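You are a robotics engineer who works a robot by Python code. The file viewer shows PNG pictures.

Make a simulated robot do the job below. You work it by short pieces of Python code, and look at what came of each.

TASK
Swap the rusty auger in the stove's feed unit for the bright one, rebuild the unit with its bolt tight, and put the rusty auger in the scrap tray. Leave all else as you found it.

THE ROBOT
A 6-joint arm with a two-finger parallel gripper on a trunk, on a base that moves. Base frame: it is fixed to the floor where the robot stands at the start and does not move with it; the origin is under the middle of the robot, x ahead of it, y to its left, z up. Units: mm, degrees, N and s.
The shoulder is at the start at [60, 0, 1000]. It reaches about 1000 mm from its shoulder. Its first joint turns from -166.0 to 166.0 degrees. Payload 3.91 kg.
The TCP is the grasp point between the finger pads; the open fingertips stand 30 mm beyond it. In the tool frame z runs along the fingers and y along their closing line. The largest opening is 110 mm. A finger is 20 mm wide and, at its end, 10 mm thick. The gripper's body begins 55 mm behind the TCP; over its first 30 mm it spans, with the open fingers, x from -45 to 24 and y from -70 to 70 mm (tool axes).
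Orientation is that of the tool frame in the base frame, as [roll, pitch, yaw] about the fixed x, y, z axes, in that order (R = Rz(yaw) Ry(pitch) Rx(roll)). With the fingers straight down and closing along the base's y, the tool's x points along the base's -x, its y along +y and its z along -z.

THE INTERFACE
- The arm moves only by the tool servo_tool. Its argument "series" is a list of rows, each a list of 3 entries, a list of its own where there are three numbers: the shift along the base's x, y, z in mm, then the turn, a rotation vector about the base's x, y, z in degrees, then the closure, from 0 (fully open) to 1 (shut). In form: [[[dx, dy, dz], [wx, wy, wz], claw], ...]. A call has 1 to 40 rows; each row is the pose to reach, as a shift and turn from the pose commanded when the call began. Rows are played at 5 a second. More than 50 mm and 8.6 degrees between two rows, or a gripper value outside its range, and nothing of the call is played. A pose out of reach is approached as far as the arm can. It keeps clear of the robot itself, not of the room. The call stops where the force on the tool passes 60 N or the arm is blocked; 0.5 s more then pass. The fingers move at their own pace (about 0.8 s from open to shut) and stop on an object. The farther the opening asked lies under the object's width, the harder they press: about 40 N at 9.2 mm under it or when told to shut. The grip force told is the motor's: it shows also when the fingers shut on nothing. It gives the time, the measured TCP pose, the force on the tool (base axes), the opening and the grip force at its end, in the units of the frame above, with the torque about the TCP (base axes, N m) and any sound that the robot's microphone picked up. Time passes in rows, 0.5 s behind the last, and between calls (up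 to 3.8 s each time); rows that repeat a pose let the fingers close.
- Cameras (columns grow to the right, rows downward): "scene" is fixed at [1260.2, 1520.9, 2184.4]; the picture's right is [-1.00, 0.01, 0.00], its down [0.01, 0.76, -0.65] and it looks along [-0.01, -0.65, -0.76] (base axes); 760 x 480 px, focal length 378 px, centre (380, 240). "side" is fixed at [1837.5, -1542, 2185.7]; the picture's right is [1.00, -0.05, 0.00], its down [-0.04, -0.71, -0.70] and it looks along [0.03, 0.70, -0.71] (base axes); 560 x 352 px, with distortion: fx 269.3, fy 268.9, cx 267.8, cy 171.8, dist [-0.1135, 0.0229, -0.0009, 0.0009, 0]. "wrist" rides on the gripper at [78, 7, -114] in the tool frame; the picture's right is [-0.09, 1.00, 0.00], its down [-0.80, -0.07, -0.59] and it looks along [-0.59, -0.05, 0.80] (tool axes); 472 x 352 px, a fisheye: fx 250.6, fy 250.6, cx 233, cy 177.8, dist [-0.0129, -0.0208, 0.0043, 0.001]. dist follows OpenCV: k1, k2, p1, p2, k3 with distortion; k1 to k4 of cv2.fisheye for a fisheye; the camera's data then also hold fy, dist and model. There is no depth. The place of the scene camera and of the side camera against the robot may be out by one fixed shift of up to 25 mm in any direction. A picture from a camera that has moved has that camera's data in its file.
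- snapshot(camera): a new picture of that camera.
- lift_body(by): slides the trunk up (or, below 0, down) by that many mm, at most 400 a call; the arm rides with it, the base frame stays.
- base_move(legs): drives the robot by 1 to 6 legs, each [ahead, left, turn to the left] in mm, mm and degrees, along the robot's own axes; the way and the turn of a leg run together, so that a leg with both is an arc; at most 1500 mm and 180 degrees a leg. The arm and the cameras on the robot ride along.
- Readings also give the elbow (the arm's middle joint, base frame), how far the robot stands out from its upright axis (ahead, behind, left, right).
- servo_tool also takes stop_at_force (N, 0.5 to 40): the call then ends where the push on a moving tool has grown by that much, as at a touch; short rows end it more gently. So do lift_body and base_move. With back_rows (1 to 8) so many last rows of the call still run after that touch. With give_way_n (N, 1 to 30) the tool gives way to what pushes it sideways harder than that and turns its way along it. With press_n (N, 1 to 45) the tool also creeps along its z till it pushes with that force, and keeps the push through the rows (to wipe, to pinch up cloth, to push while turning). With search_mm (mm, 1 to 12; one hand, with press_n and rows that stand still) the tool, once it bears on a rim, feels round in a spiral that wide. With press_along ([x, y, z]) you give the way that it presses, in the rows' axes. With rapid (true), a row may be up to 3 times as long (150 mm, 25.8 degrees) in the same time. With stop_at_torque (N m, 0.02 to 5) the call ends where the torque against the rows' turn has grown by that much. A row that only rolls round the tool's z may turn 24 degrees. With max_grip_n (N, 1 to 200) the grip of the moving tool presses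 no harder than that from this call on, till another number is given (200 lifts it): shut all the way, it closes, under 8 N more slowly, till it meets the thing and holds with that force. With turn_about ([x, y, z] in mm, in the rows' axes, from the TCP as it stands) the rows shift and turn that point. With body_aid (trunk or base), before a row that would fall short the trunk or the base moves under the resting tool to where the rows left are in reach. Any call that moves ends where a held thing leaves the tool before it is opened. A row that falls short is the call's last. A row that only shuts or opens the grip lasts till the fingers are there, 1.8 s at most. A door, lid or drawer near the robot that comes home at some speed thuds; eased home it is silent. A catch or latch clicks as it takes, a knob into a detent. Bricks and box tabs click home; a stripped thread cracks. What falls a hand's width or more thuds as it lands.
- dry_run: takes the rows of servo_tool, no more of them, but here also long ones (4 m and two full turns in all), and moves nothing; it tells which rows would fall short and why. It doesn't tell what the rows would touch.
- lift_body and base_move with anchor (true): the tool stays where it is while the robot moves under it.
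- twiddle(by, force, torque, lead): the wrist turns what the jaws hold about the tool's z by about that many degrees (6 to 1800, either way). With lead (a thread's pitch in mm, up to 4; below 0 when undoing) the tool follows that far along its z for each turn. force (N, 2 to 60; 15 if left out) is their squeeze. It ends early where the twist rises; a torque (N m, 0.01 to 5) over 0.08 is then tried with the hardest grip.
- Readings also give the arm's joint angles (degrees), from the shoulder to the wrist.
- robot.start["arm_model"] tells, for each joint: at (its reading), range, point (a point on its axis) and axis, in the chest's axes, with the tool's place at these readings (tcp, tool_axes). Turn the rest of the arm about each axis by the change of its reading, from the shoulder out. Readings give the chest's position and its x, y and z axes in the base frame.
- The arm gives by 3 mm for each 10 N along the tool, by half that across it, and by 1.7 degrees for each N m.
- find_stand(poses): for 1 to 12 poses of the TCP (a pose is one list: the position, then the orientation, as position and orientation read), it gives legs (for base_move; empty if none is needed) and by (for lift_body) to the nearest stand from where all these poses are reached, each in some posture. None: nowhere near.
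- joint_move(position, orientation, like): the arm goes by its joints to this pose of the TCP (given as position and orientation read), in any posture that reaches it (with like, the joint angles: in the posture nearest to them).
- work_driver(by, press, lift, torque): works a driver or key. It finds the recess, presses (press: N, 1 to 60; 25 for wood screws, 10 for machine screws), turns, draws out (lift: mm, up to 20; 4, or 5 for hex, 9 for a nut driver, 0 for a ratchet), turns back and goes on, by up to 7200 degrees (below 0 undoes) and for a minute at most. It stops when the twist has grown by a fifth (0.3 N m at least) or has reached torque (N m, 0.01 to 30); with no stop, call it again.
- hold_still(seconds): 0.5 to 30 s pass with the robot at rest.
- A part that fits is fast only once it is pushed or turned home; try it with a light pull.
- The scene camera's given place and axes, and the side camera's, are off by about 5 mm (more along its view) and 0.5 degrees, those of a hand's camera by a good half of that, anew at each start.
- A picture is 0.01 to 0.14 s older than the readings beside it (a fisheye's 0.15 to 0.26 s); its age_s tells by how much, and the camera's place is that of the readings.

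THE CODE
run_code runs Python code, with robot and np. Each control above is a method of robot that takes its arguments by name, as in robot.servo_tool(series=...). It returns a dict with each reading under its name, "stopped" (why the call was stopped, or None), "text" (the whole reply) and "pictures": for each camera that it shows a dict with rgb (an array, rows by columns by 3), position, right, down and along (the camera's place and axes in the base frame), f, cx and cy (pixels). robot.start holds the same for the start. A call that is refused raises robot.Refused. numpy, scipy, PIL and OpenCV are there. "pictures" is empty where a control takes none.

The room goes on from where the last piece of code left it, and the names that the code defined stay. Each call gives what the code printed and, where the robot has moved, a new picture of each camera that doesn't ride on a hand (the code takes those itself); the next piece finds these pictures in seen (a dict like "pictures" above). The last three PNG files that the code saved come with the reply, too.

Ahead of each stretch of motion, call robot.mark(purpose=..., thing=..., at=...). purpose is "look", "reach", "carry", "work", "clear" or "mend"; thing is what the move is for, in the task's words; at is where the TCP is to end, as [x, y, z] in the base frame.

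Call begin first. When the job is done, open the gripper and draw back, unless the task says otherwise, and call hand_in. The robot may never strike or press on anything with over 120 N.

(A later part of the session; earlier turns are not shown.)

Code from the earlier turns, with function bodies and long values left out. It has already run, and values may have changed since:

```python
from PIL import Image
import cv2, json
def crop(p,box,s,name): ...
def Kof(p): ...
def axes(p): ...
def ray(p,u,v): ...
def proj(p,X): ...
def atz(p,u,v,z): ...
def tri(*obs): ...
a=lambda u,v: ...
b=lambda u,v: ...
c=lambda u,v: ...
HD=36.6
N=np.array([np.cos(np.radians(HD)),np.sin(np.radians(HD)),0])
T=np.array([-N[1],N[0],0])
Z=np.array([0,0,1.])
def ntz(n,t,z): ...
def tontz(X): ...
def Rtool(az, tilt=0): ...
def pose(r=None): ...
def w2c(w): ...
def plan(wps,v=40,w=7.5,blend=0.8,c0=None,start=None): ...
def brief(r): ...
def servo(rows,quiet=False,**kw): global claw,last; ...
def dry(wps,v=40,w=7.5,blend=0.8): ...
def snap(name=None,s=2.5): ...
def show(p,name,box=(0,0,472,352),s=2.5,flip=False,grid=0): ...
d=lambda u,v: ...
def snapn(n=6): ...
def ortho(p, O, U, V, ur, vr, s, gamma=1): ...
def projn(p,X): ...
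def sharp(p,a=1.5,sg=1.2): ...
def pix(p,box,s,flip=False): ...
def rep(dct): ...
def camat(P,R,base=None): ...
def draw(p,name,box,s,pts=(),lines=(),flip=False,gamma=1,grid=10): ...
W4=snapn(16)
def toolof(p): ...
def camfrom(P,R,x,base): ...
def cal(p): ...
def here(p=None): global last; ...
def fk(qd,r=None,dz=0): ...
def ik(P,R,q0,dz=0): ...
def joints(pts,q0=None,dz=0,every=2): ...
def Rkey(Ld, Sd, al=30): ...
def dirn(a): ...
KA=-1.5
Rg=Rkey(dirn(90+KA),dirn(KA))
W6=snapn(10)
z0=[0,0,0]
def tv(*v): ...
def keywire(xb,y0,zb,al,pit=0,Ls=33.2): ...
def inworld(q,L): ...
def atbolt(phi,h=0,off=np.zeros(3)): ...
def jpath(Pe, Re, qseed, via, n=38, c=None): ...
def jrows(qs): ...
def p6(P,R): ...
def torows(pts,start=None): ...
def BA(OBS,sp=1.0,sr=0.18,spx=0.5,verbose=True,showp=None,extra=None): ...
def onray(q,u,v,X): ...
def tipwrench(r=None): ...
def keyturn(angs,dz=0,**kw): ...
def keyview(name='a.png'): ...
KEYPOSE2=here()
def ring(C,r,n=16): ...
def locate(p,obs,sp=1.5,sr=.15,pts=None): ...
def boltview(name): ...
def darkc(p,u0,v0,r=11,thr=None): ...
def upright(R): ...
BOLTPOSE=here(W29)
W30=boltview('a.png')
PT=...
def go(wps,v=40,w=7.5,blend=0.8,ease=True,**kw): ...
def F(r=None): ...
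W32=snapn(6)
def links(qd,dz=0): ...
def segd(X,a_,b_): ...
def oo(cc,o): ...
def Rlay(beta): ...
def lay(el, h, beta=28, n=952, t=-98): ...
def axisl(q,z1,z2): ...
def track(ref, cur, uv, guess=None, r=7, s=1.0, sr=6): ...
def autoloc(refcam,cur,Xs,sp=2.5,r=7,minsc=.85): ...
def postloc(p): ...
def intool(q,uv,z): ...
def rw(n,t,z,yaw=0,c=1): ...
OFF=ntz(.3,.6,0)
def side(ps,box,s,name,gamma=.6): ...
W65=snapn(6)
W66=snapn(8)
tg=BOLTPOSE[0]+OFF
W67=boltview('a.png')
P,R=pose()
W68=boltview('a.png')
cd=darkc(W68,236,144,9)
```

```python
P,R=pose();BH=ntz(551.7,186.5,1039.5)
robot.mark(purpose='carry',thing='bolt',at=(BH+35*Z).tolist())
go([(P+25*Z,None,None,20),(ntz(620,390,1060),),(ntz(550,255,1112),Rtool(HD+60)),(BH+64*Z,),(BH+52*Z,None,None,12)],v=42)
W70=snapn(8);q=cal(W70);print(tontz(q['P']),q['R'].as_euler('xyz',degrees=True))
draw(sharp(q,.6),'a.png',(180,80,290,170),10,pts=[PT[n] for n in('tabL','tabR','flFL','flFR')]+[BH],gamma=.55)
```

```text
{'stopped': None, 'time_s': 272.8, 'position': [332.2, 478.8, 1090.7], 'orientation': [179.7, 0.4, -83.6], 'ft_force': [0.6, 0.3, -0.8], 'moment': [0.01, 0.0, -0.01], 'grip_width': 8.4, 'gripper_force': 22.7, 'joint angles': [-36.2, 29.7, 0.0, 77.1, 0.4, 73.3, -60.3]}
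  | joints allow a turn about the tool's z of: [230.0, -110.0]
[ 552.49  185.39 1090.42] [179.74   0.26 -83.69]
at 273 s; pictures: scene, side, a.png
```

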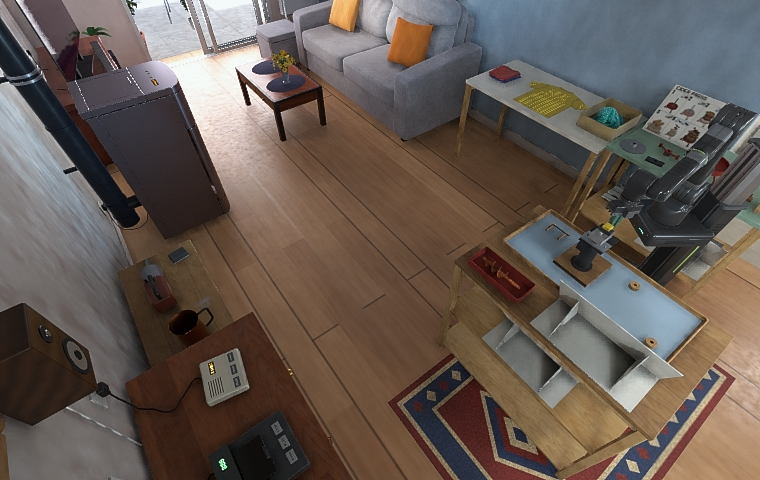

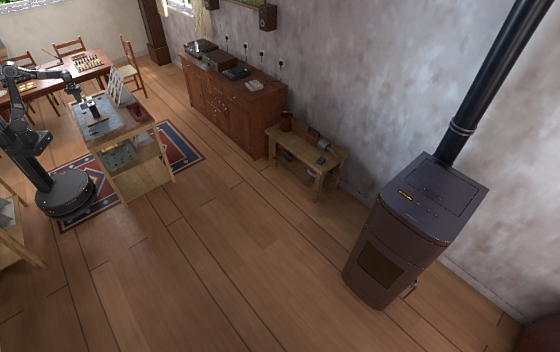

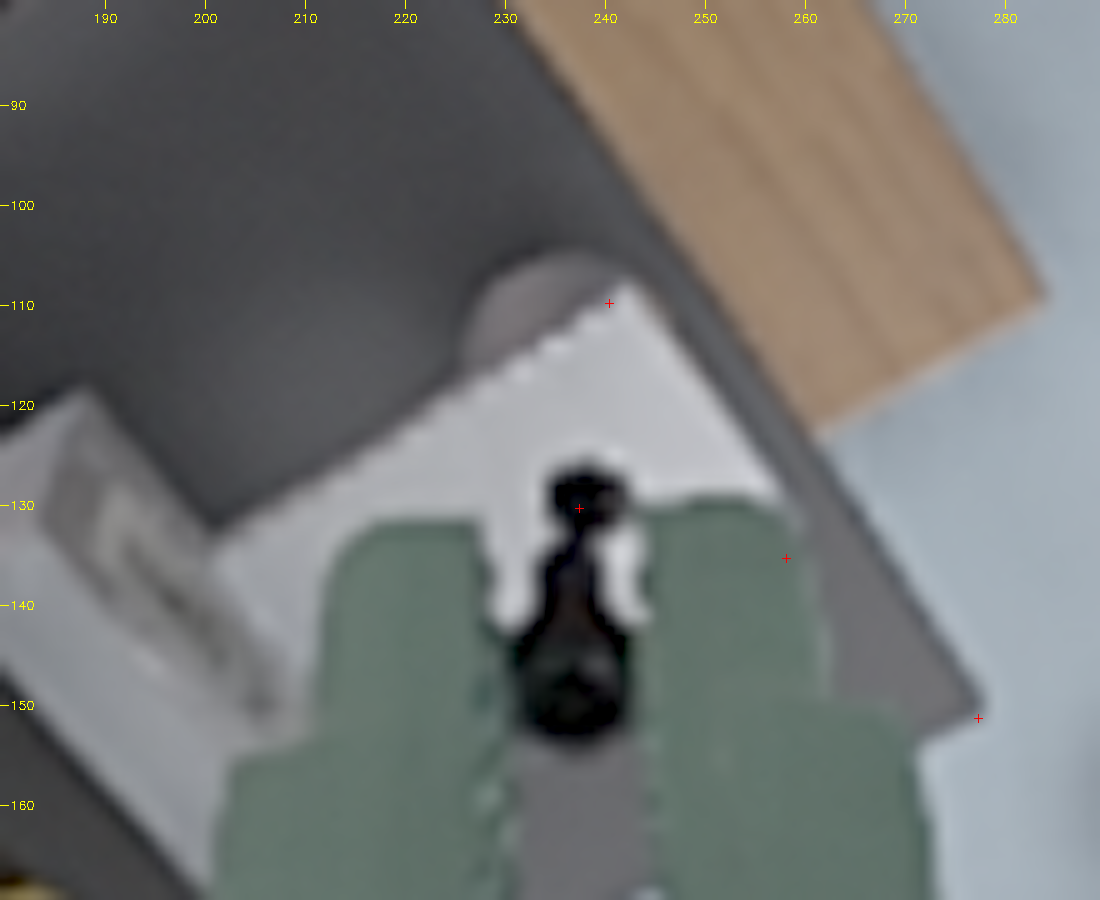

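```python
P,R=here(W70);h_=intool(q,(238.2,129.2),51.3);t_=intool(q,(236.5,136.5),42.8);print(h_,t_)
dl=R.apply(h_-t_);print(tontz(dl));up_=upright(R).round(2).tolist();dx,dy=float(dl[0]),float(dl[1])
servo([[[dx,dy,float(z)],up_,1] for z in(-3,-6,-7)],turn_about=tv(0,0,43),quiet=True);F()
W71=boltview('a.png')
```

```text
[ 0.39  1.68 51.3 ] [-1.31  0.14 42.8 ]
[-2.2  -0.63 -8.5 ]
  F ntz [ 0.6 -0.2  0.3] M ntz [ 0.02 -0.   -0.01] P ntz [ 550.29  186.97 1083.8 ]
[ 550.51  186.52 1083.6 ] [-179.94   -0.37  -83.6 ]
at 274 s; pictures: scene, side, a.png
```

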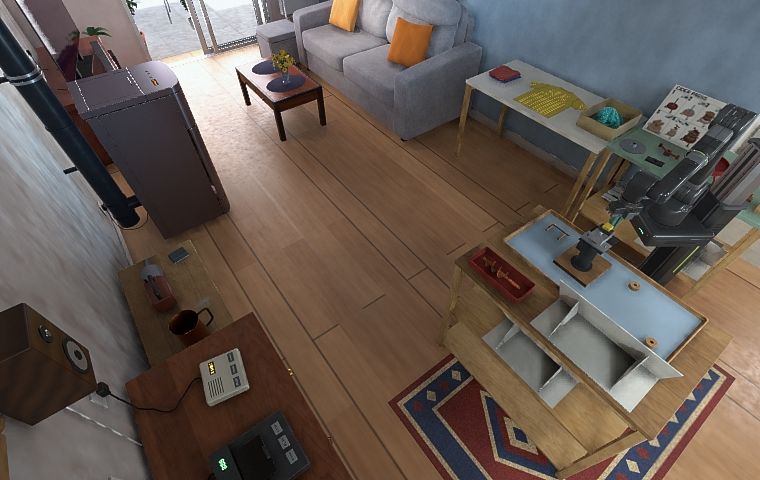

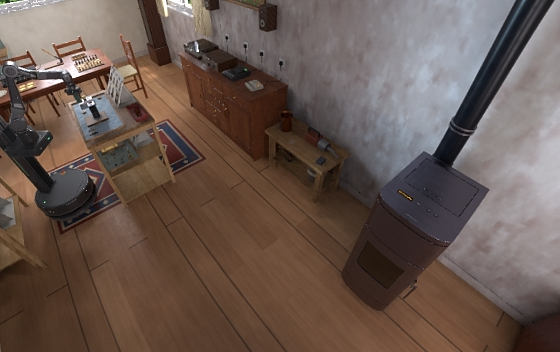

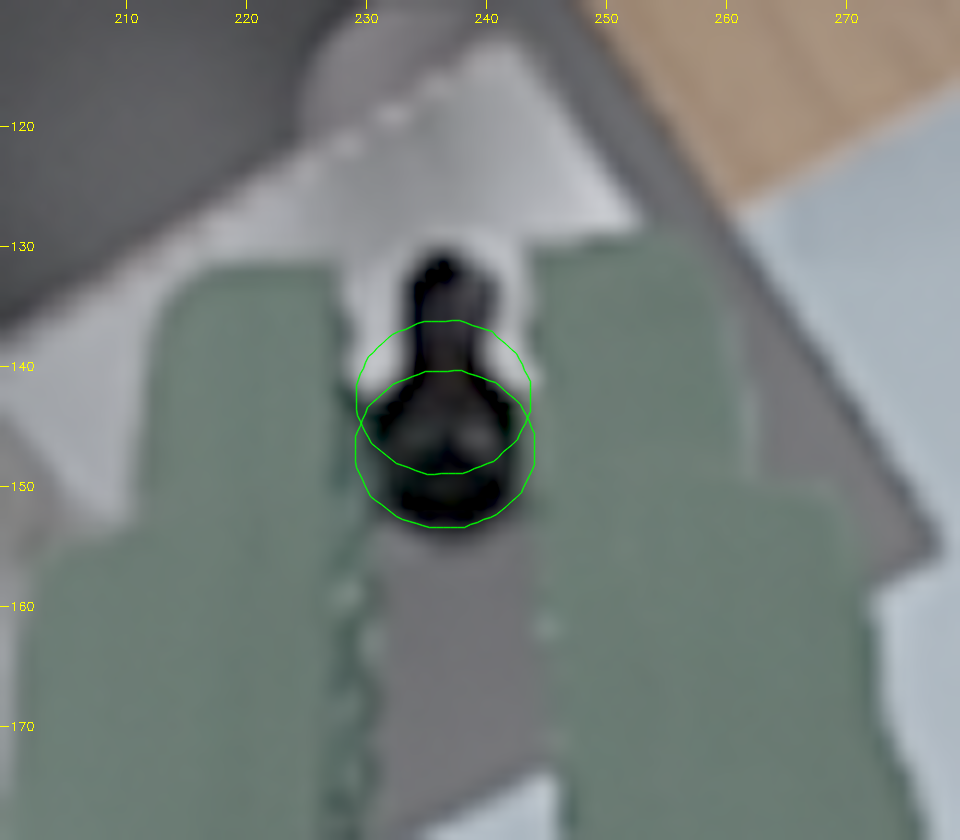

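```python
P,R=pose();dx,dy,_=tv(.8,.3,0)
servo([[[dx,dy,float(z)],z0,1] for z in np.arange(-.5,-13.1,-1)],stop_at_force=2.5);F()
W72=boltview('a.png')
```

```text
{'stopped': "stopped in row 9: the force on the tool changed by as much as was asked; the commanded pose now lies on the row's line, as far along as the tool got", 'time_s': 276.2, 'position': [329.6, 477.4, 1078.1], 'orientation': [-180.0, -0.3, -83.6], 'ft_force': [-0.4, 0.1, 0.3], 'moment': [0.02, -0.02, -0.02], 'grip_width': 8.4, 'gripper_force': 22.8, 'joint angles': [-36.5, 30.0, 0.0, 78.9, -0.4, 71.1, -59.7]}
  | joints allow a turn about the tool's z of: [230.0, -110.0] | stopped in row 9: the force on the tool changed by as much as was asked; the commanded pose now lies on the row's line, as far along as the tool got
  F ntz [-0.26  0.32  0.3 ] M ntz [ 0.   -0.03 -0.02] P ntz [ 549.25  186.75 1078.1 ]
[ 549.44  185.53 1078.84] [-179.79   -0.36  -83.63]
at 276 s; pictures: scene, side, a.png
```

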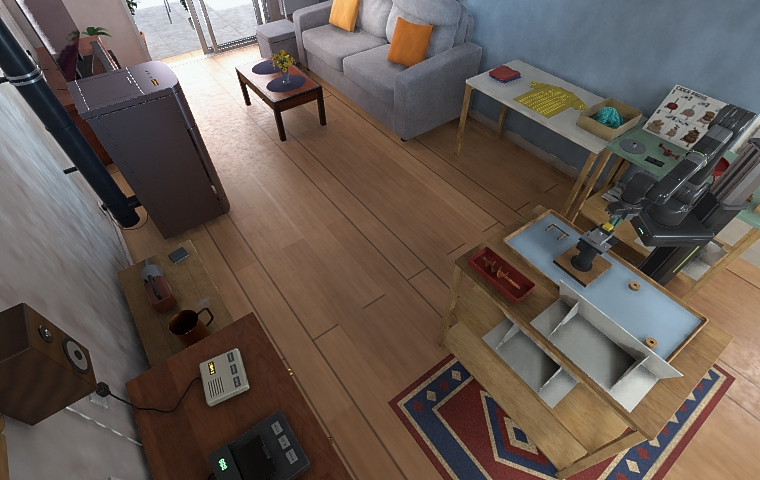

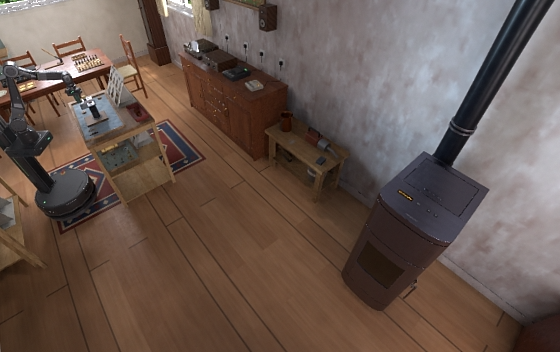

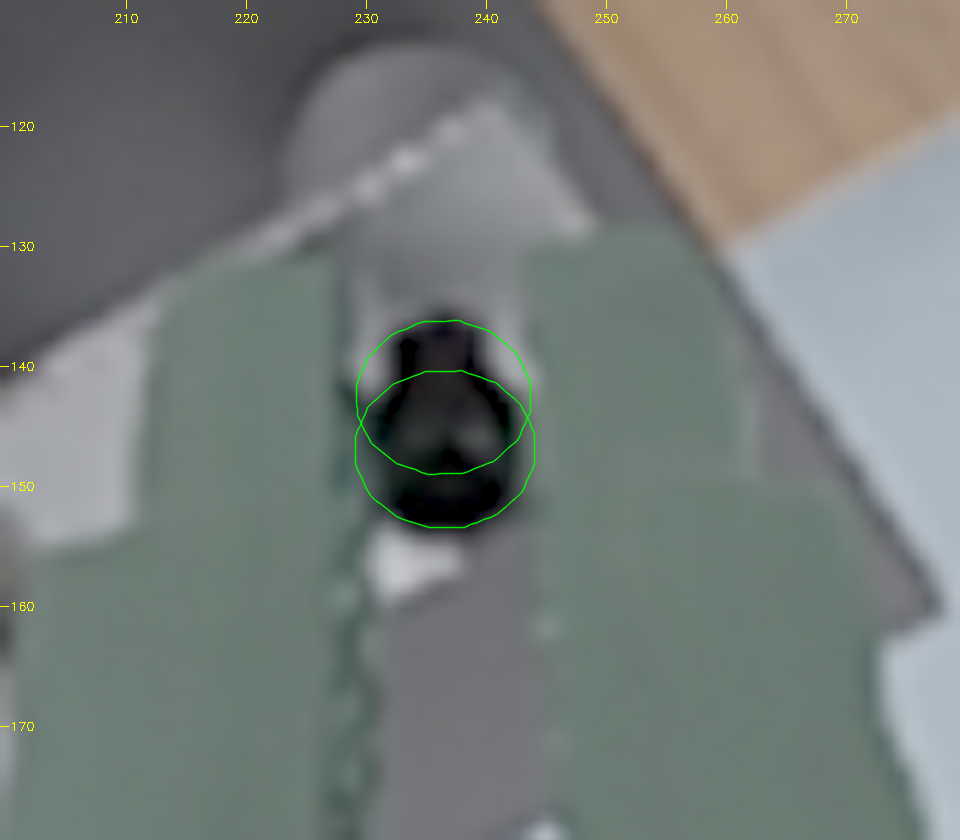

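```python
P,R=pose();dx,dy,_=tv(-.3,-.7,0)
servo([[[dx,dy,float(z)],z0,1] for z in np.arange(.3,-8.1,-.8)],stop_at_force=2.5);F()
W73=boltview('a.png')
```

```text
{'stopped': "stopped in row 4: the force on the tool changed by as much as was asked; the commanded pose now lies on the row's line, as far along as the tool got", 'time_s': 277.4, 'position': [332.0, 478.1, 1077.7], 'orientation': [-180.0, -0.3, -83.6], 'ft_force': [0.6, 1.0, 0.1], 'moment': [0.01, -0.04, 0.0], 'grip_width': 8.4, 'gripper_force': 22.6, 'joint angles': [-36.5, 30.1, 0.0, 78.8, -0.3, 71.1, -59.7]}
  | joints allow a turn about the tool's z of: [230.0, -110.0] | stopped in row 4: the force on the tool changed by as much as was asked; the commanded pose now lies on the row's line, as far along as the tool got
  F ntz [1.08 0.45 0.1 ] M ntz [-0.02 -0.04  0.  ] P ntz [ 551.59  185.88 1077.7 ]
[ 551.07  184.42 1077.83] [-179.76   -0.37  -83.7 ]
at 277 s; pictures: scene, side, a.png
```

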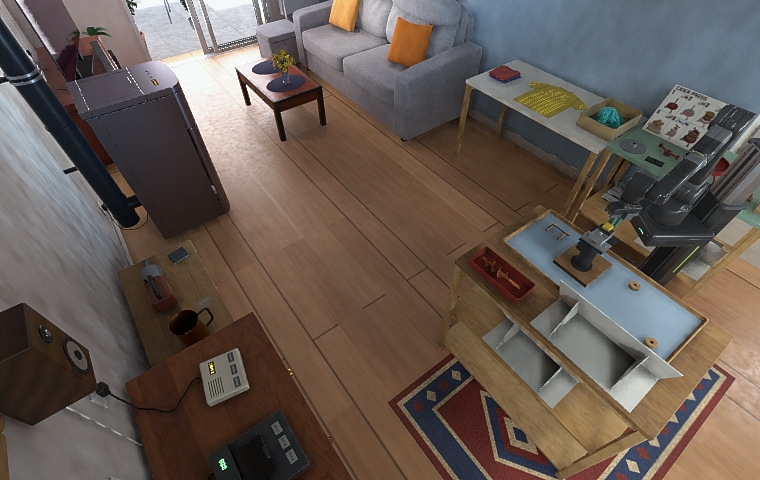

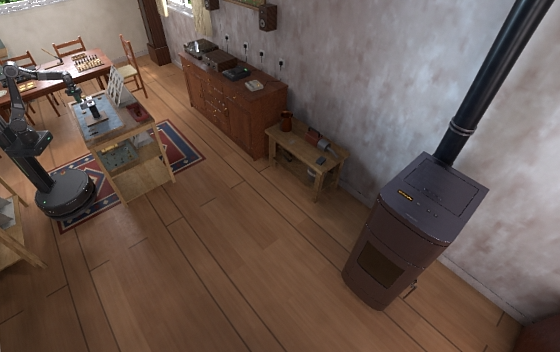

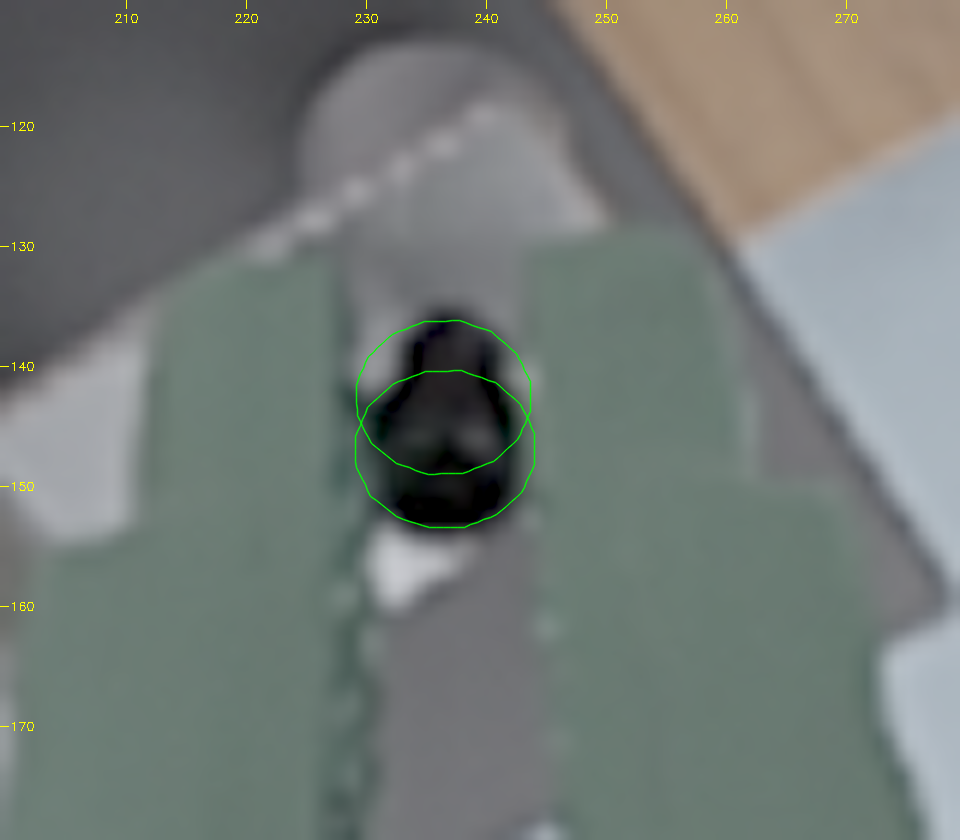

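```python
P,R=pose()
robot.mark(purpose='work',thing='bolt',at=(BH+31*Z).tolist())
servo([[z0,[0,0,-float(a_)],1] for a_ in [0,0]+list(np.arange(8,217,8))+[216,216]],press_n=3,turn_about=tv(-1.1,0,0));F()
W74=boltview('a.png')
```

```text
{'stopped': None, 'time_s': 283.9, 'position': [331.7, 480.2, 1071.6], 'orientation': [-179.7, -0.3, 60.1], 'ft_force': [0.0, 2.2, 1.8], 'mean force': [0.19, 2.97, 2.9], 'moment': [0.07, -0.04, 0.0], 'grip_width': 8.5, 'gripper_force': 22.5, 'joint angles': [-36.3, 30.6, 0.0, 78.9, 0.4, 70.3, 156.1]}
  | mean force: [0.19, 2.97, 2.9] | joints allow a turn about the tool's z of: [10.0, -320.0]
  F ntz [1.92 2.27 2.9 ] M ntz [ 0.03 -0.07  0.  ] P ntz [ 552.6   187.75 1071.6 ]
[ 553.63  187.67 1072.24] [-179.7    -0.3    60.14]
at 284 s; pictures: scene, side, a.png
```

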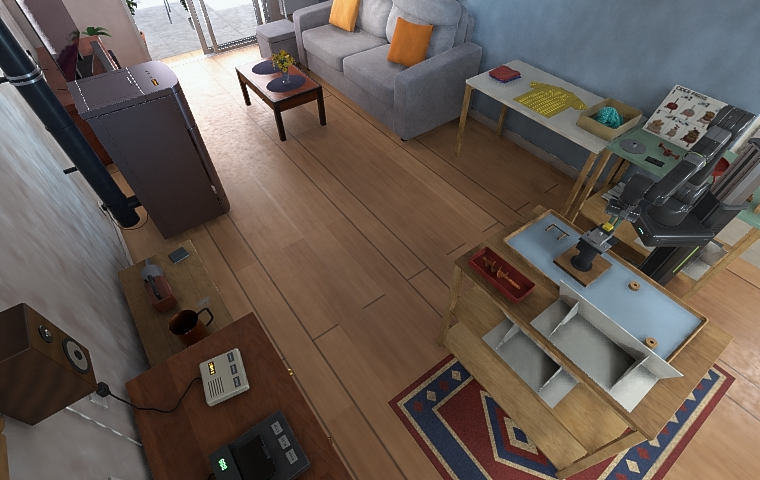

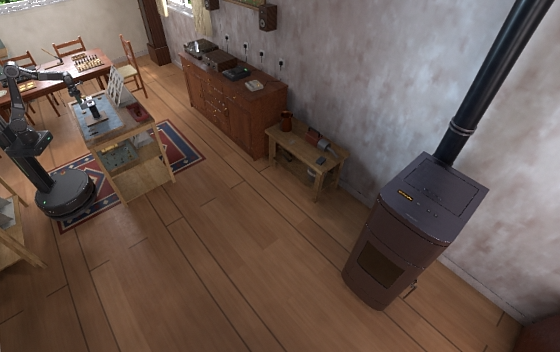

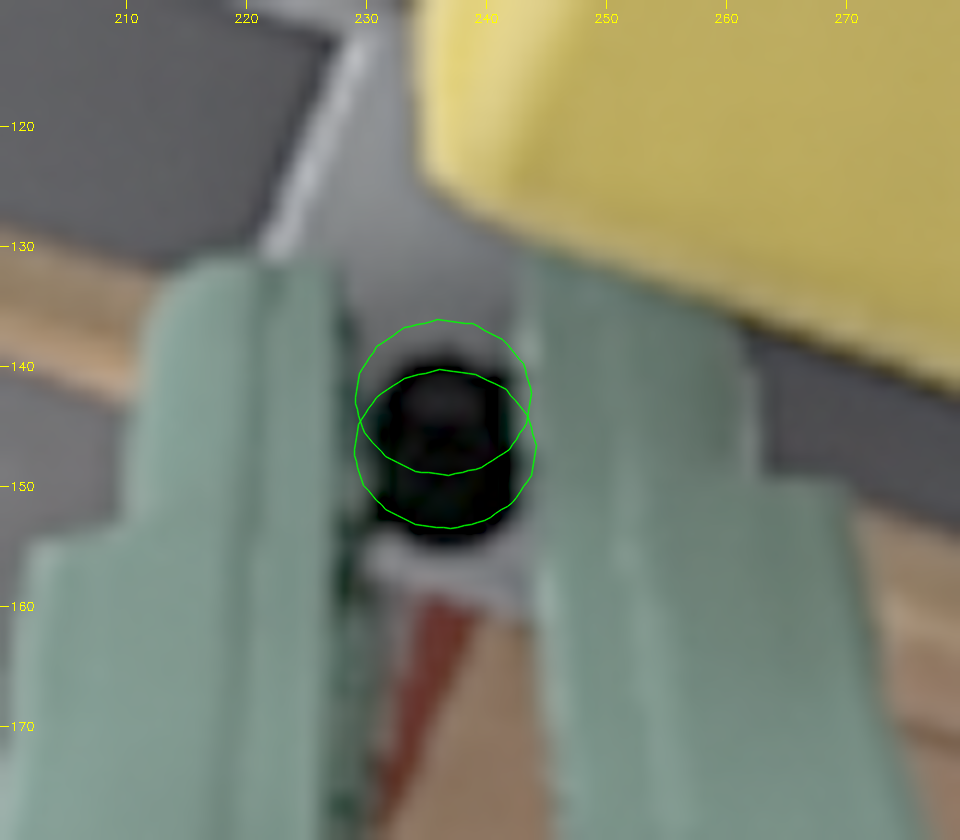

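```python
P,R=here(W74);dl=(R.apply([-1.2,0,0])+ntz(.3,.35,2.6)).round(2).tolist();zt=R.apply([0,0,1.])
servo([[[0,0,.8],z0,w2c(16)],[dl,z0,w2c(16)]],quiet=True,max_grip_n=200)
servo([[z0,[0,0,float(a_)],w2c(16)] for a_ in(14,36,58,80,102,124,146,168,186,196,198)]);F()
W75=boltview('a.png');print(darkc(W75,236,144,10))
last=robot.twiddle(by=720,force=15,lead=0.8);brief(last);claw=w2c(last['grip_width']);F()
W76=boltview('b.png');print(darkc(W76,236,144,10))
```

```text
{'stopped': None, 'time_s': 287.7, 'position': [331.4, 478.2, 1074.6], 'orientation': [-179.9, -0.3, -101.5], 'ft_force': [-0.1, 0.7, 0.3], 'moment': [0.02, -0.03, 0.03], 'grip_width': 15.6, 'gripper_force': 0.0, 'joint angles': [-36.6, 30.6, 0.0, 78.8, -0.3, 70.8, -41.8]}
  | joints allow a turn about the tool's z of: [210.0, -130.0]
  F ntz [0.34 0.62 0.3 ] M ntz [-0.   -0.04  0.03] P ntz [ 551.17  186.32 1074.6 ]
[ 552.38  185.81 1074.74] [-179.93   -0.35 -101.56]
[236.41 143.75 198.59]
{'stopped': None, 'time_s': 314.2, 'position': [330.1, 479.0, 1072.8], 'orientation': [-179.8, 0.6, 78.1], 'ft_force': [0.6, -0.6, -0.8], 'mean force': [0.11, 0.13, -0.94], 'moment': [-0.02, -0.01, 0.01], 'grip_width': 16.8, 'gripper_force': 0.1, 'joint angles': [-36.6, 30.8, 0.0, 78.7, -0.3, 71.0, 138.5]}
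  | mean force: [0.11, 0.13, -0.94] | fingers rolled: 720.0 | strokes: 5
  F ntz [ 0.17  0.04 -0.94] M ntz [-0.02  0.    0.01] P ntz [ 550.6   187.74 1072.8 ]
[ 552.12  186.43 1073.83] [-179.86    0.59   78.28]
[235.88 144.59 192.15]
at 314 s; pictures: scene, side, a.png, b.png
```

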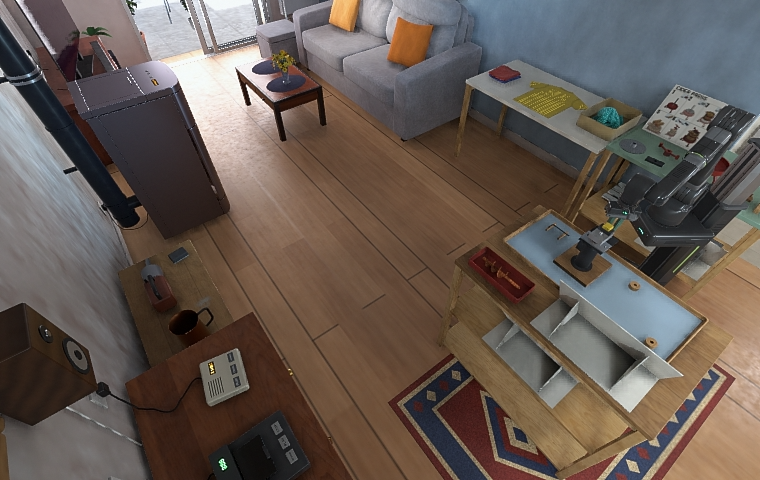

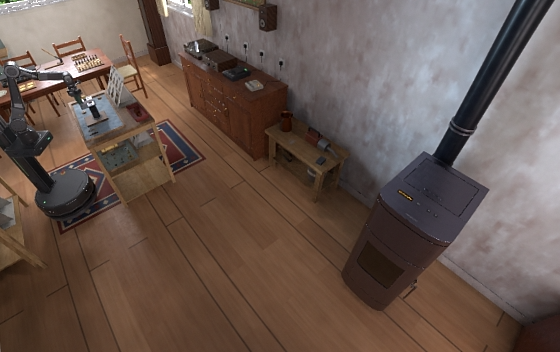

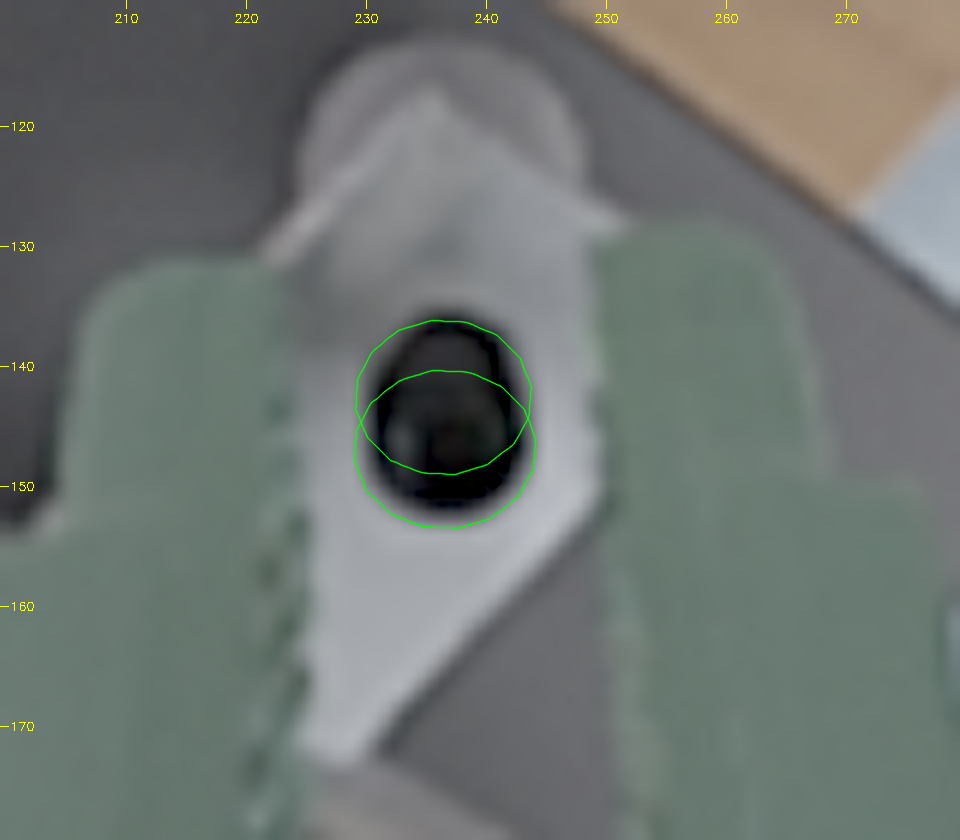

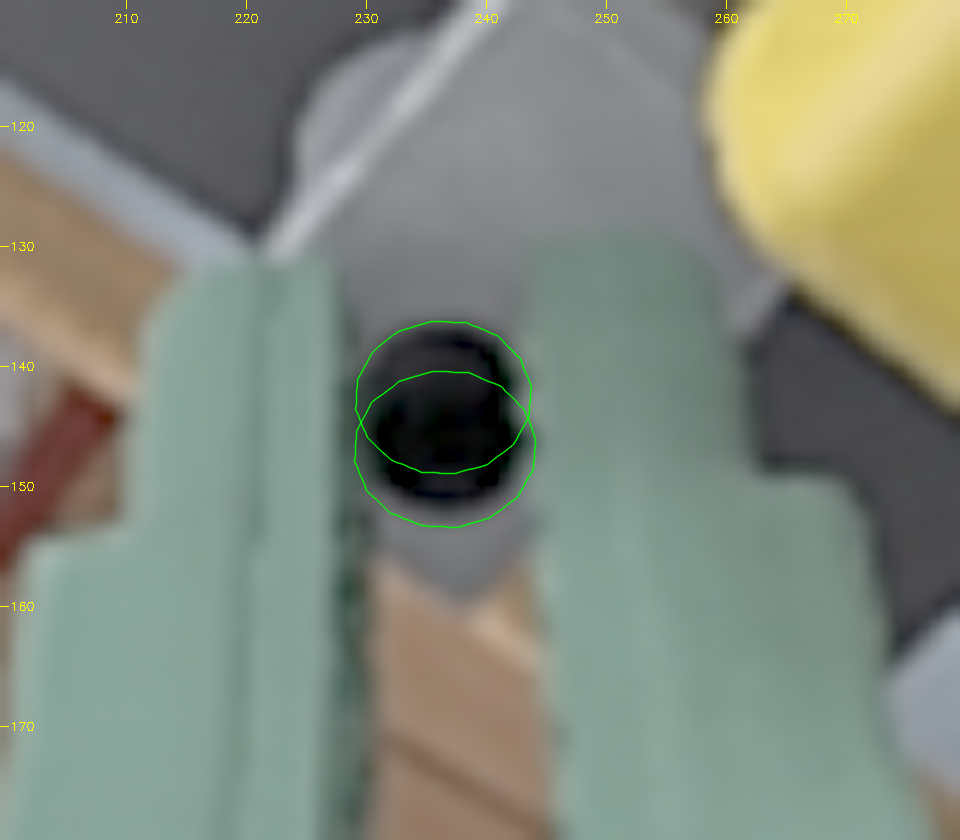

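```python
last=robot.twiddle(by=1200,force=20,torque=1.0,lead=0.8);print(last['text']);claw=w2c(last['grip_width']);F()
W77=boltview('b.png');print(darkc(W77,236,144,10))
```

```text
time_s: 370.7
position: [330.7, 479.2, 1071.8]
orientation: [-179.3, -0.6, -156.0]
ft_force: [0.2, 0.0, -0.3]
mean force: [-0.2, 0.02, -0.61]
moment: [0.0, -0.01, 0.01]
grip_width: 15.7
gripper_force: 0.0
joint angles: [-36.8, 30.9, 0.0, 78.7, -0.6, 71.0, 13.0]
elbow: [33.0, 339.5, 1438.9]
trunk travel left (down, up): [-460.0, 80.0]
robot x, y, heading: [-166.4, 234.7, -0.1]
stands out: [551.0, 280.0, 355.0, 280.0]
chest position: [-168.7, 235.4, 1050.1]
chest axes: [[1.0, 0.0008, -0.0008], [-0.0008, 1.0, -0.0009], [0.0008, 0.0009, 1.0]]
fingers rolled: 936.0
strokes: 10
stopped: it turns too hard, or the strokes slip, at about 0.17 N m
  F ntz [-0.15  0.14 -0.61] M ntz [-0.01 -0.01  0.01] P ntz [ 551.2   187.54 1071.8 ]
[ 551.17  186.96 1071.76] [-179.19   -0.63 -156.03]
[236.66 144.08 174.96]
at 371 s; pictures: scene, side, b.png
```

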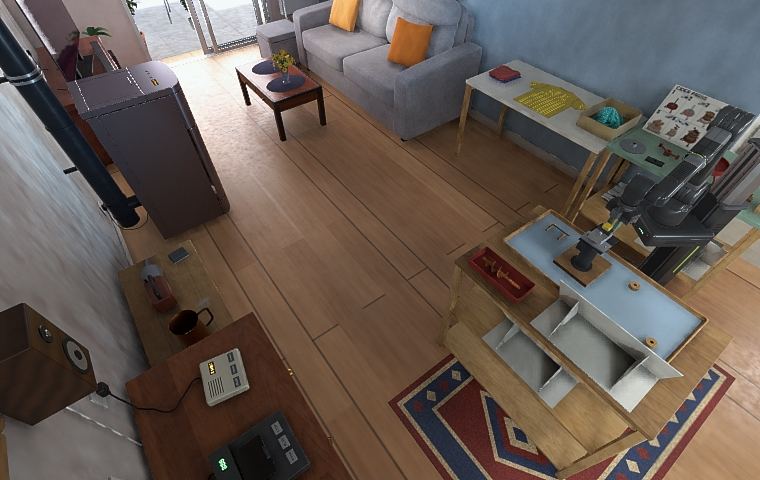

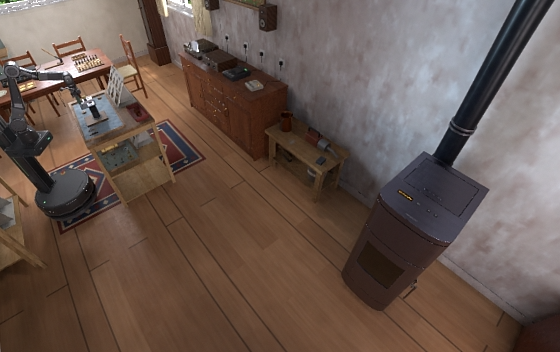

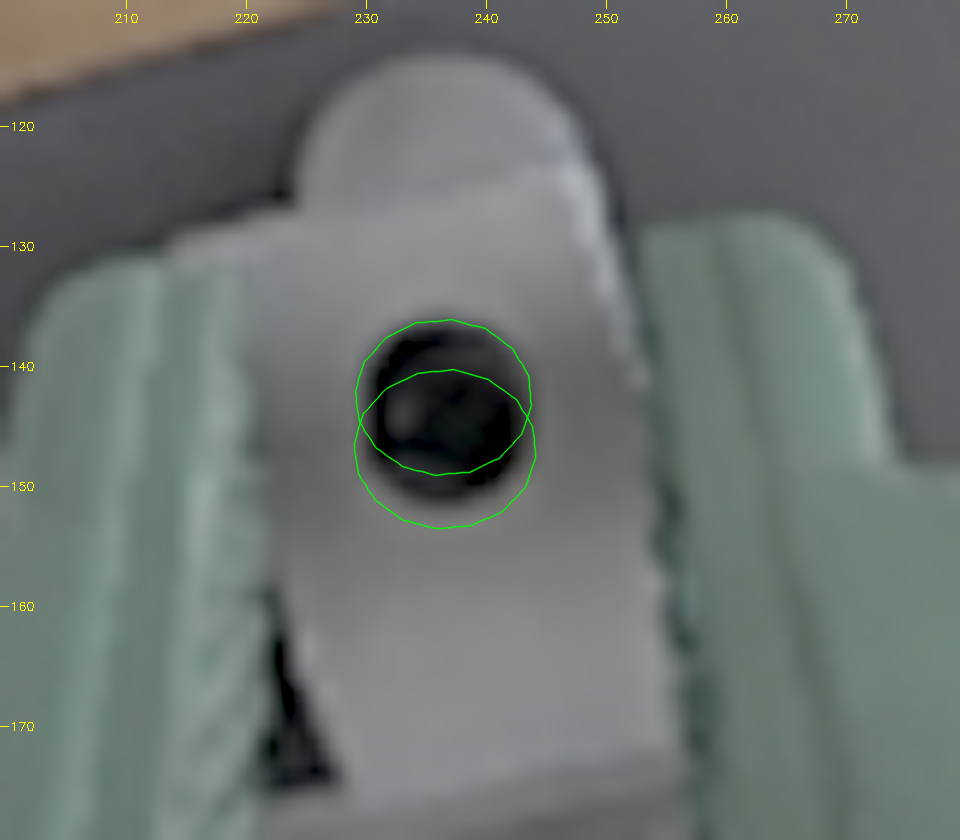

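```python
tg=ntz(545,255,1058);P,R=pose()
robot.mark(purpose='look',thing='bolt',at=tg.tolist())
go([(P+16*Z,None,w2c(18),12),(ntz(544,235,1085),Rtool(HD+55,-3)),(tg,Rtool(HD+90,-8),w2c(14))],w=8)
W78=snapn(40);q=cal(W78);u,v,_=darkc(W78,*proj(q,BH+5*Z).round().astype(int),14);print(u,v,tontz(atz(q,u,v,1042)))
def sock(p,zc=1044):
    q=cal(sharp(p,1.2,1.0));u,v,_=darkc(p,*proj(q,BH+5*Z).round().astype(int),14);u,v,_=darkc(p,int(round(u)),int(round(v)),12)
    im=ortho(q,atz(q,u,v,zc),-T,N,(-6,6),(-6,6),50).astype(float);return (255*np.clip(im/45,0,1)**.7).astype(np.uint8)
Image.fromarray(np.hstack([sock(W4),sock(W78)])).save('a.png')
draw(sharp(q,.6),'b.png',(40,0,280,170),5,gamma=.75)
```

```text
{'stopped': None, 'time_s': 374.5, 'position': [285.8, 528.6, 1057.8], 'orientation': [179.9, -8.1, -53.4], 'ft_force': [0.1, 0.0, 0.0], 'moment': [0.02, 0.02, 0.0], 'grip_width': 15.7, 'gripper_force': 0.0, 'joint angles': [-47.6, 30.7, 0.0, 83.4, -8.5, 67.7, -75.7]}
  | joints allow a turn about the tool's z of: [240.0, -90.0]
214.903960554937 48.155055279653695 [ 552.34  185.94 1042.  ]
at 374 s; pictures: scene, side, a.png, b.png
```

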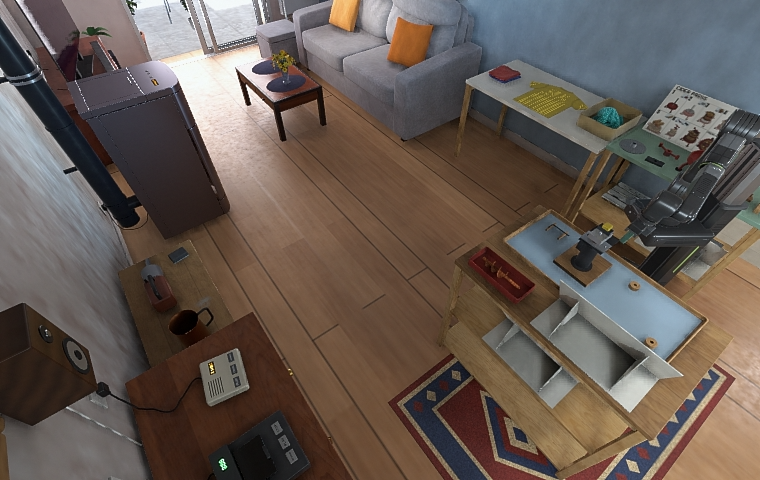

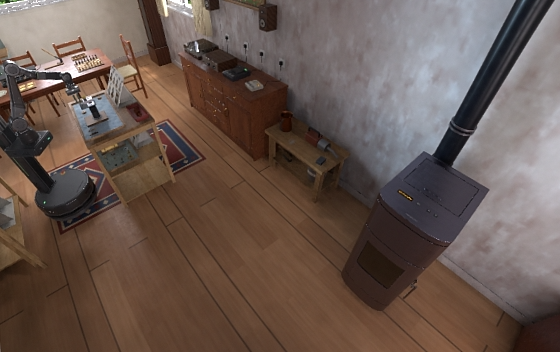

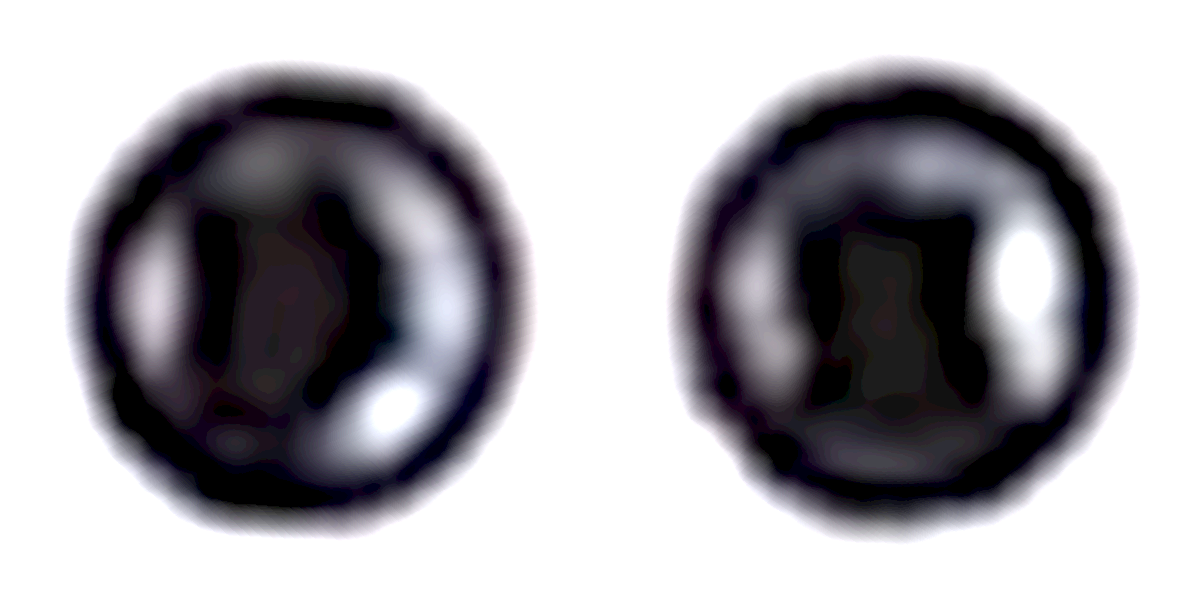

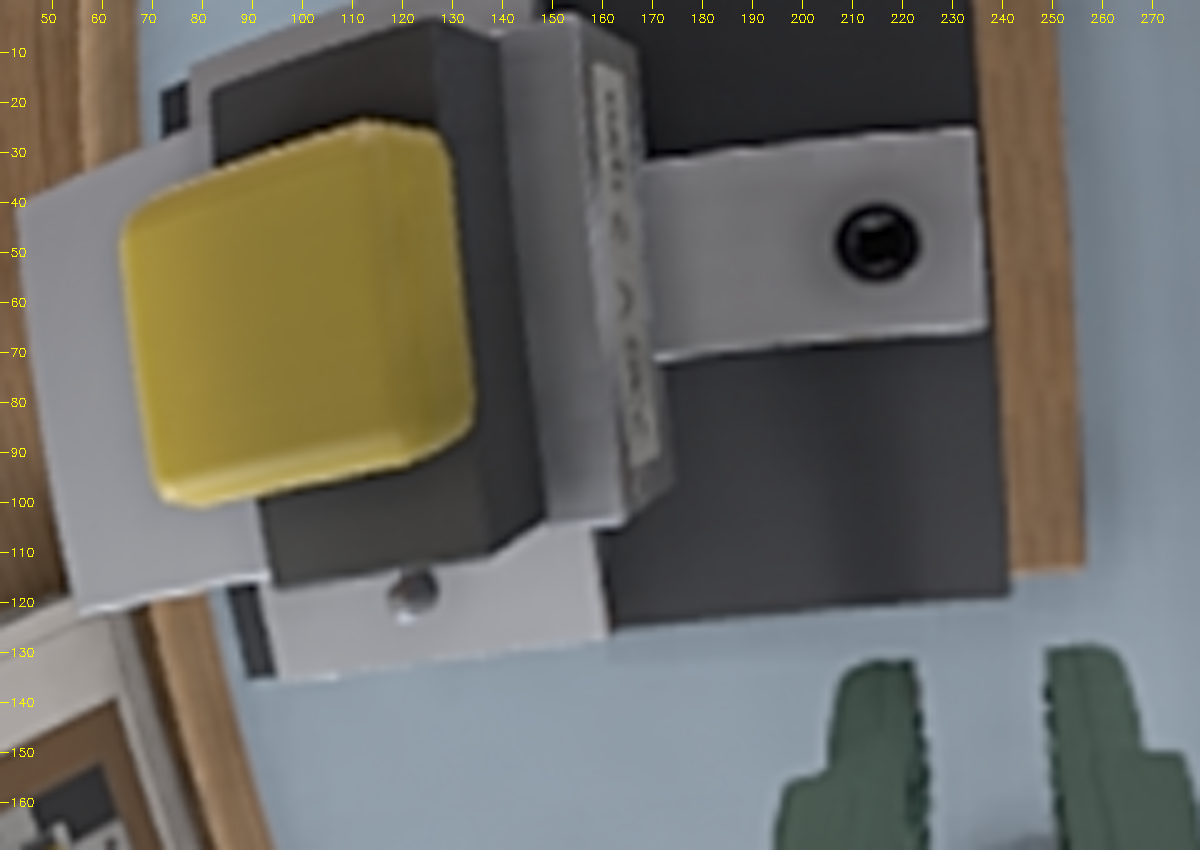

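```python
def harm(p,zc=1044.5):
    q=cal(p);u,v,_=darkc(p,*proj(q,BH+5*Z).round().astype(int),14);u,v,_=darkc(p,int(round(u)),int(round(v)),12)
    C=atz(q,u,v,zc-2.5)+2.5*Z;g=p['f32']@np.array([.3,.59,.11],np.float32);th=np.radians(np.arange(0,360,5))
    for r_ in(1.4,1.8,2.1,2.4,2.8,3.2):
        uv=projn(q,C+r_*(np.cos(th)[:,None]*N+np.sin(th)[:,None]*T)).astype(np.float32)
        I=cv2.remap(g,uv[None,:,0],uv[None,:,1],cv2.INTER_LANCZOS4)[0];h=[np.mean(I*np.exp(1j*k*th)) for k in(4,5,6,7,8)]
        print(r_,round(float(I.mean()),1),np.abs(h).round(2),'flat normal',round(float(np.degrees(np.angle(h[2]))/6),1))
    return ortho(q,C,-T,N,(-6,6),(-6,6),50).astype(float)
ims=[harm(W4),harm(W78)]
Image.fromarray(np.hstack([(255*np.clip(im.mean(2)/40,0,1)**.8).astype(np.uint8) for im in ims])).save('a.png')
```

```text
1.4 2.9 [0.04 0.09 0.08 0.02 0.04] flat normal 6.0
1.8 4.2 [0.19 0.21 0.1  0.15 0.14] flat normal 19.1
2.1 7.0 [0.58 0.58 0.38 0.27 0.31] flat normal 27.0
2.4 11.1 [1.09 1.08 0.91 0.37 0.5 ] flat normal 28.5
2.8 15.8 [1.56 1.37 1.3  0.62 0.64] flat normal -29.7
3.2 15.7 [1.44 0.97 1.18 0.71 0.47] flat normal -28.4
1.4 3.6 [0.61 0.47 0.11 0.03 0.04] flat normal -23.0
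1.8 6.9 [1.62 1.03 0.37 0.06 0.07] flat normal -21.3
2.1 10.1 [2.36 1.3  0.6  0.13 0.13] flat normal -19.0
2.4 13.4 [2.74 1.05 0.66 0.29 0.24] flat normal -17.4
2.8 15.3 [2.13 0.27 0.45 0.61 0.4 ] flat normal -11.0
3.2 13.2 [1.03 1.04 0.44 0.63 0.26] flat normal -1.3
at 374 s; pictures: a.png
```

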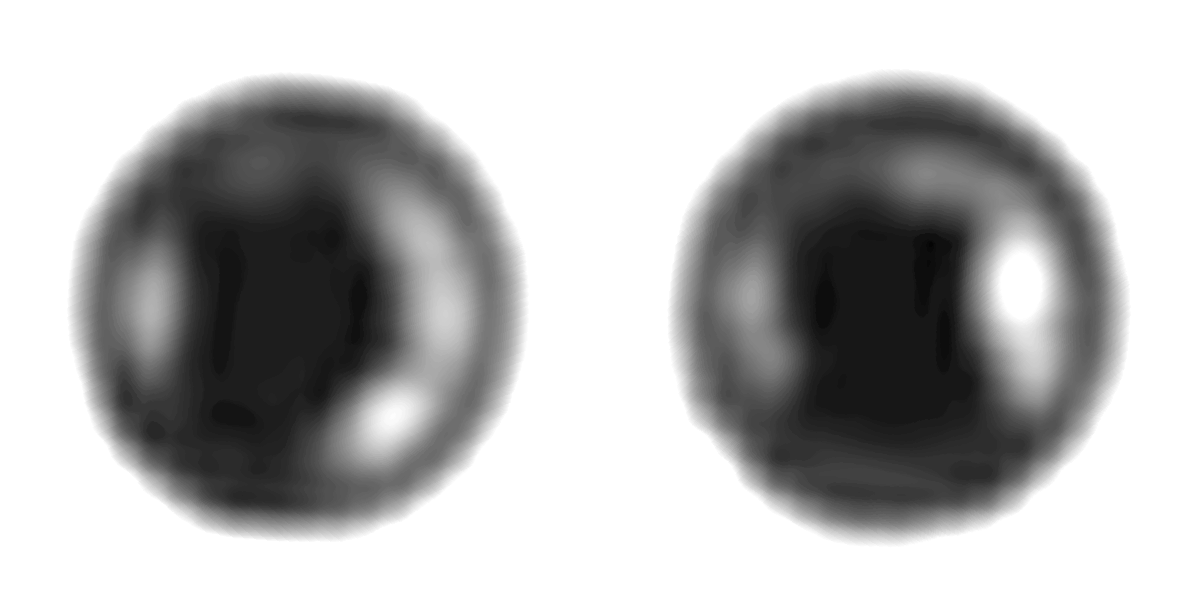

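```python
B=ntz(552.3,186.3,1044.5)
for ch in(840,776,700,650):
    dz=ch-last['chest position'][2];qq=np.array([-38,0,0,86,-23,44,120.]);out=[]
    for ph in(-19,-30,-40,-50,-55,-60,-65,-70):
        qq,e=ik(*atbolt(ph,-2.5),qq,dz);out.append((ph,int(qq[1]),int(qq[5]),int(qq[6])))
    print(ch,out)
```

```text
840 [(-19, 1, 33, 122), (-30, 1, 40, 145), (-40, 3, 49, 160), (-50, 5, 60, 170), (-55, 7, 65, 175), (-60, 8, 70, 178), (-65, 10, 75, 182), (-70, 12, 80, 185)]
776 [(-19, 0, 44, 115), (-30, 0, 49, 136), (-40, 2, 57, 150), (-50, 4, 67, 161), (-55, 6, 72, 166), (-60, 8, 77, 170), (-65, 9, 82, 174), (-70, 11, 86, 177)]
700 [(-19, 1, 56, 110), (-30, 1, 60, 128), (-40, 3, 67, 141), (-50, 5, 76, 152), (-55, 7, 80, 156), (-60, 9, 85, 160), (-65, 11, 89, 164), (-70, 13, 94, 167)]
650 [(-19, 3, 64, 107), (-30, 3, 68, 123), (-40, 5, 74, 136), (-50, 7, 81, 146), (-55, 9, 86, 150), (-60, 11, 90, 153), (-65, 13, 94, 157), (-70, 15, 99, 160)]
at 374 s; pictures: none, as the robot has not moved
```

```python
Pg2=KEYPOSE2[0]+KEYPOSE2[1].apply([0,0,22])-Rg.apply([0,0,22])+OFF
robot.mark(purpose='reach',thing='hex key',at=Pg2.tolist())
pre=Pg2-Rg.apply([0,0,13.3])
go([(ntz(500,200,1092),Rtool(HD+90,-6)),(ntz(497,45,1045),Rkey(dirn(90+KA),dirn(KA),12)),(pre-Rg.apply([0,0,25]),Rg,w2c(12.5))],ease=False)
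last=robot.lift_body(by=-330,anchor=True);brief(last)
go([(pre,Rg)],v=15)
W79=snapn(8);q=cal(W79);print(tontz(q['P']),q['R'].as_euler('xyz',degrees=True))
side([W6,W79],(160,55,290,205),6,'a.png')
print([(track(W6,W79,uv,r=6)[0]-uv).round(2) for uv in((184,77),(226,80),(237.3,193),(228.5,100),(256,72),(171,77))])
```

```text
{'stopped': None, 'time_s': 378.0, 'position': [391.6, 303.0, 912.5], 'orientation': [-150.3, -0.1, -54.9], 'ft_force': [0.0, -0.5, 0.5], 'moment': [0.0, -0.02, -0.04], 'grip_width': 12.4, 'gripper_force': 0.0, 'joint angles': [-8.3, 39.0, 0.0, 97.7, 39.4, 20.5, -151.2]}
  | joints allow a turn about the tool's z of: [320.0, -20.0]
{'stopped': None, 'time_s': 383.9, 'position': [389.4, 302.7, 912.5], 'orientation': [-150.2, -0.1, -54.9], 'ft_force': [0.6, 0.1, -0.1], 'moment': [0.02, -0.01, 0.03], 'grip_width': 12.4, 'gripper_force': 0.1, 'joint angles': [-10.2, 13.2, 0.0, 76.2, 13.4, 63.7, -118.0]}
{'stopped': None, 'time_s': 385.2, 'position': [402.0, 309.0, 892.6], 'orientation': [-149.9, 0.3, -54.9], 'ft_force': [0.4, 0.6, 1.0], 'moment': [0.0, 0.01, 0.01], 'grip_width': 12.4, 'gripper_force': 0.0, 'joint angles': [-10.4, 15.3, 0.0, 77.0, 14.2, 60.8, -118.6]}
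  | joints allow a turn about the tool's z of: [290.0, -50.0]
[508.16   7.91 892.58] [-149.87    0.3   -54.8 ]
[array([ 6. , -3.5]), array([ 6., -6.]), array([ 5.5, -4.5]), array([ 6., -6.]), array([ 6.  , -1.75]), array([ 6.  , -1.88])]
at 385 s; pictures: scene, side, a.png
```

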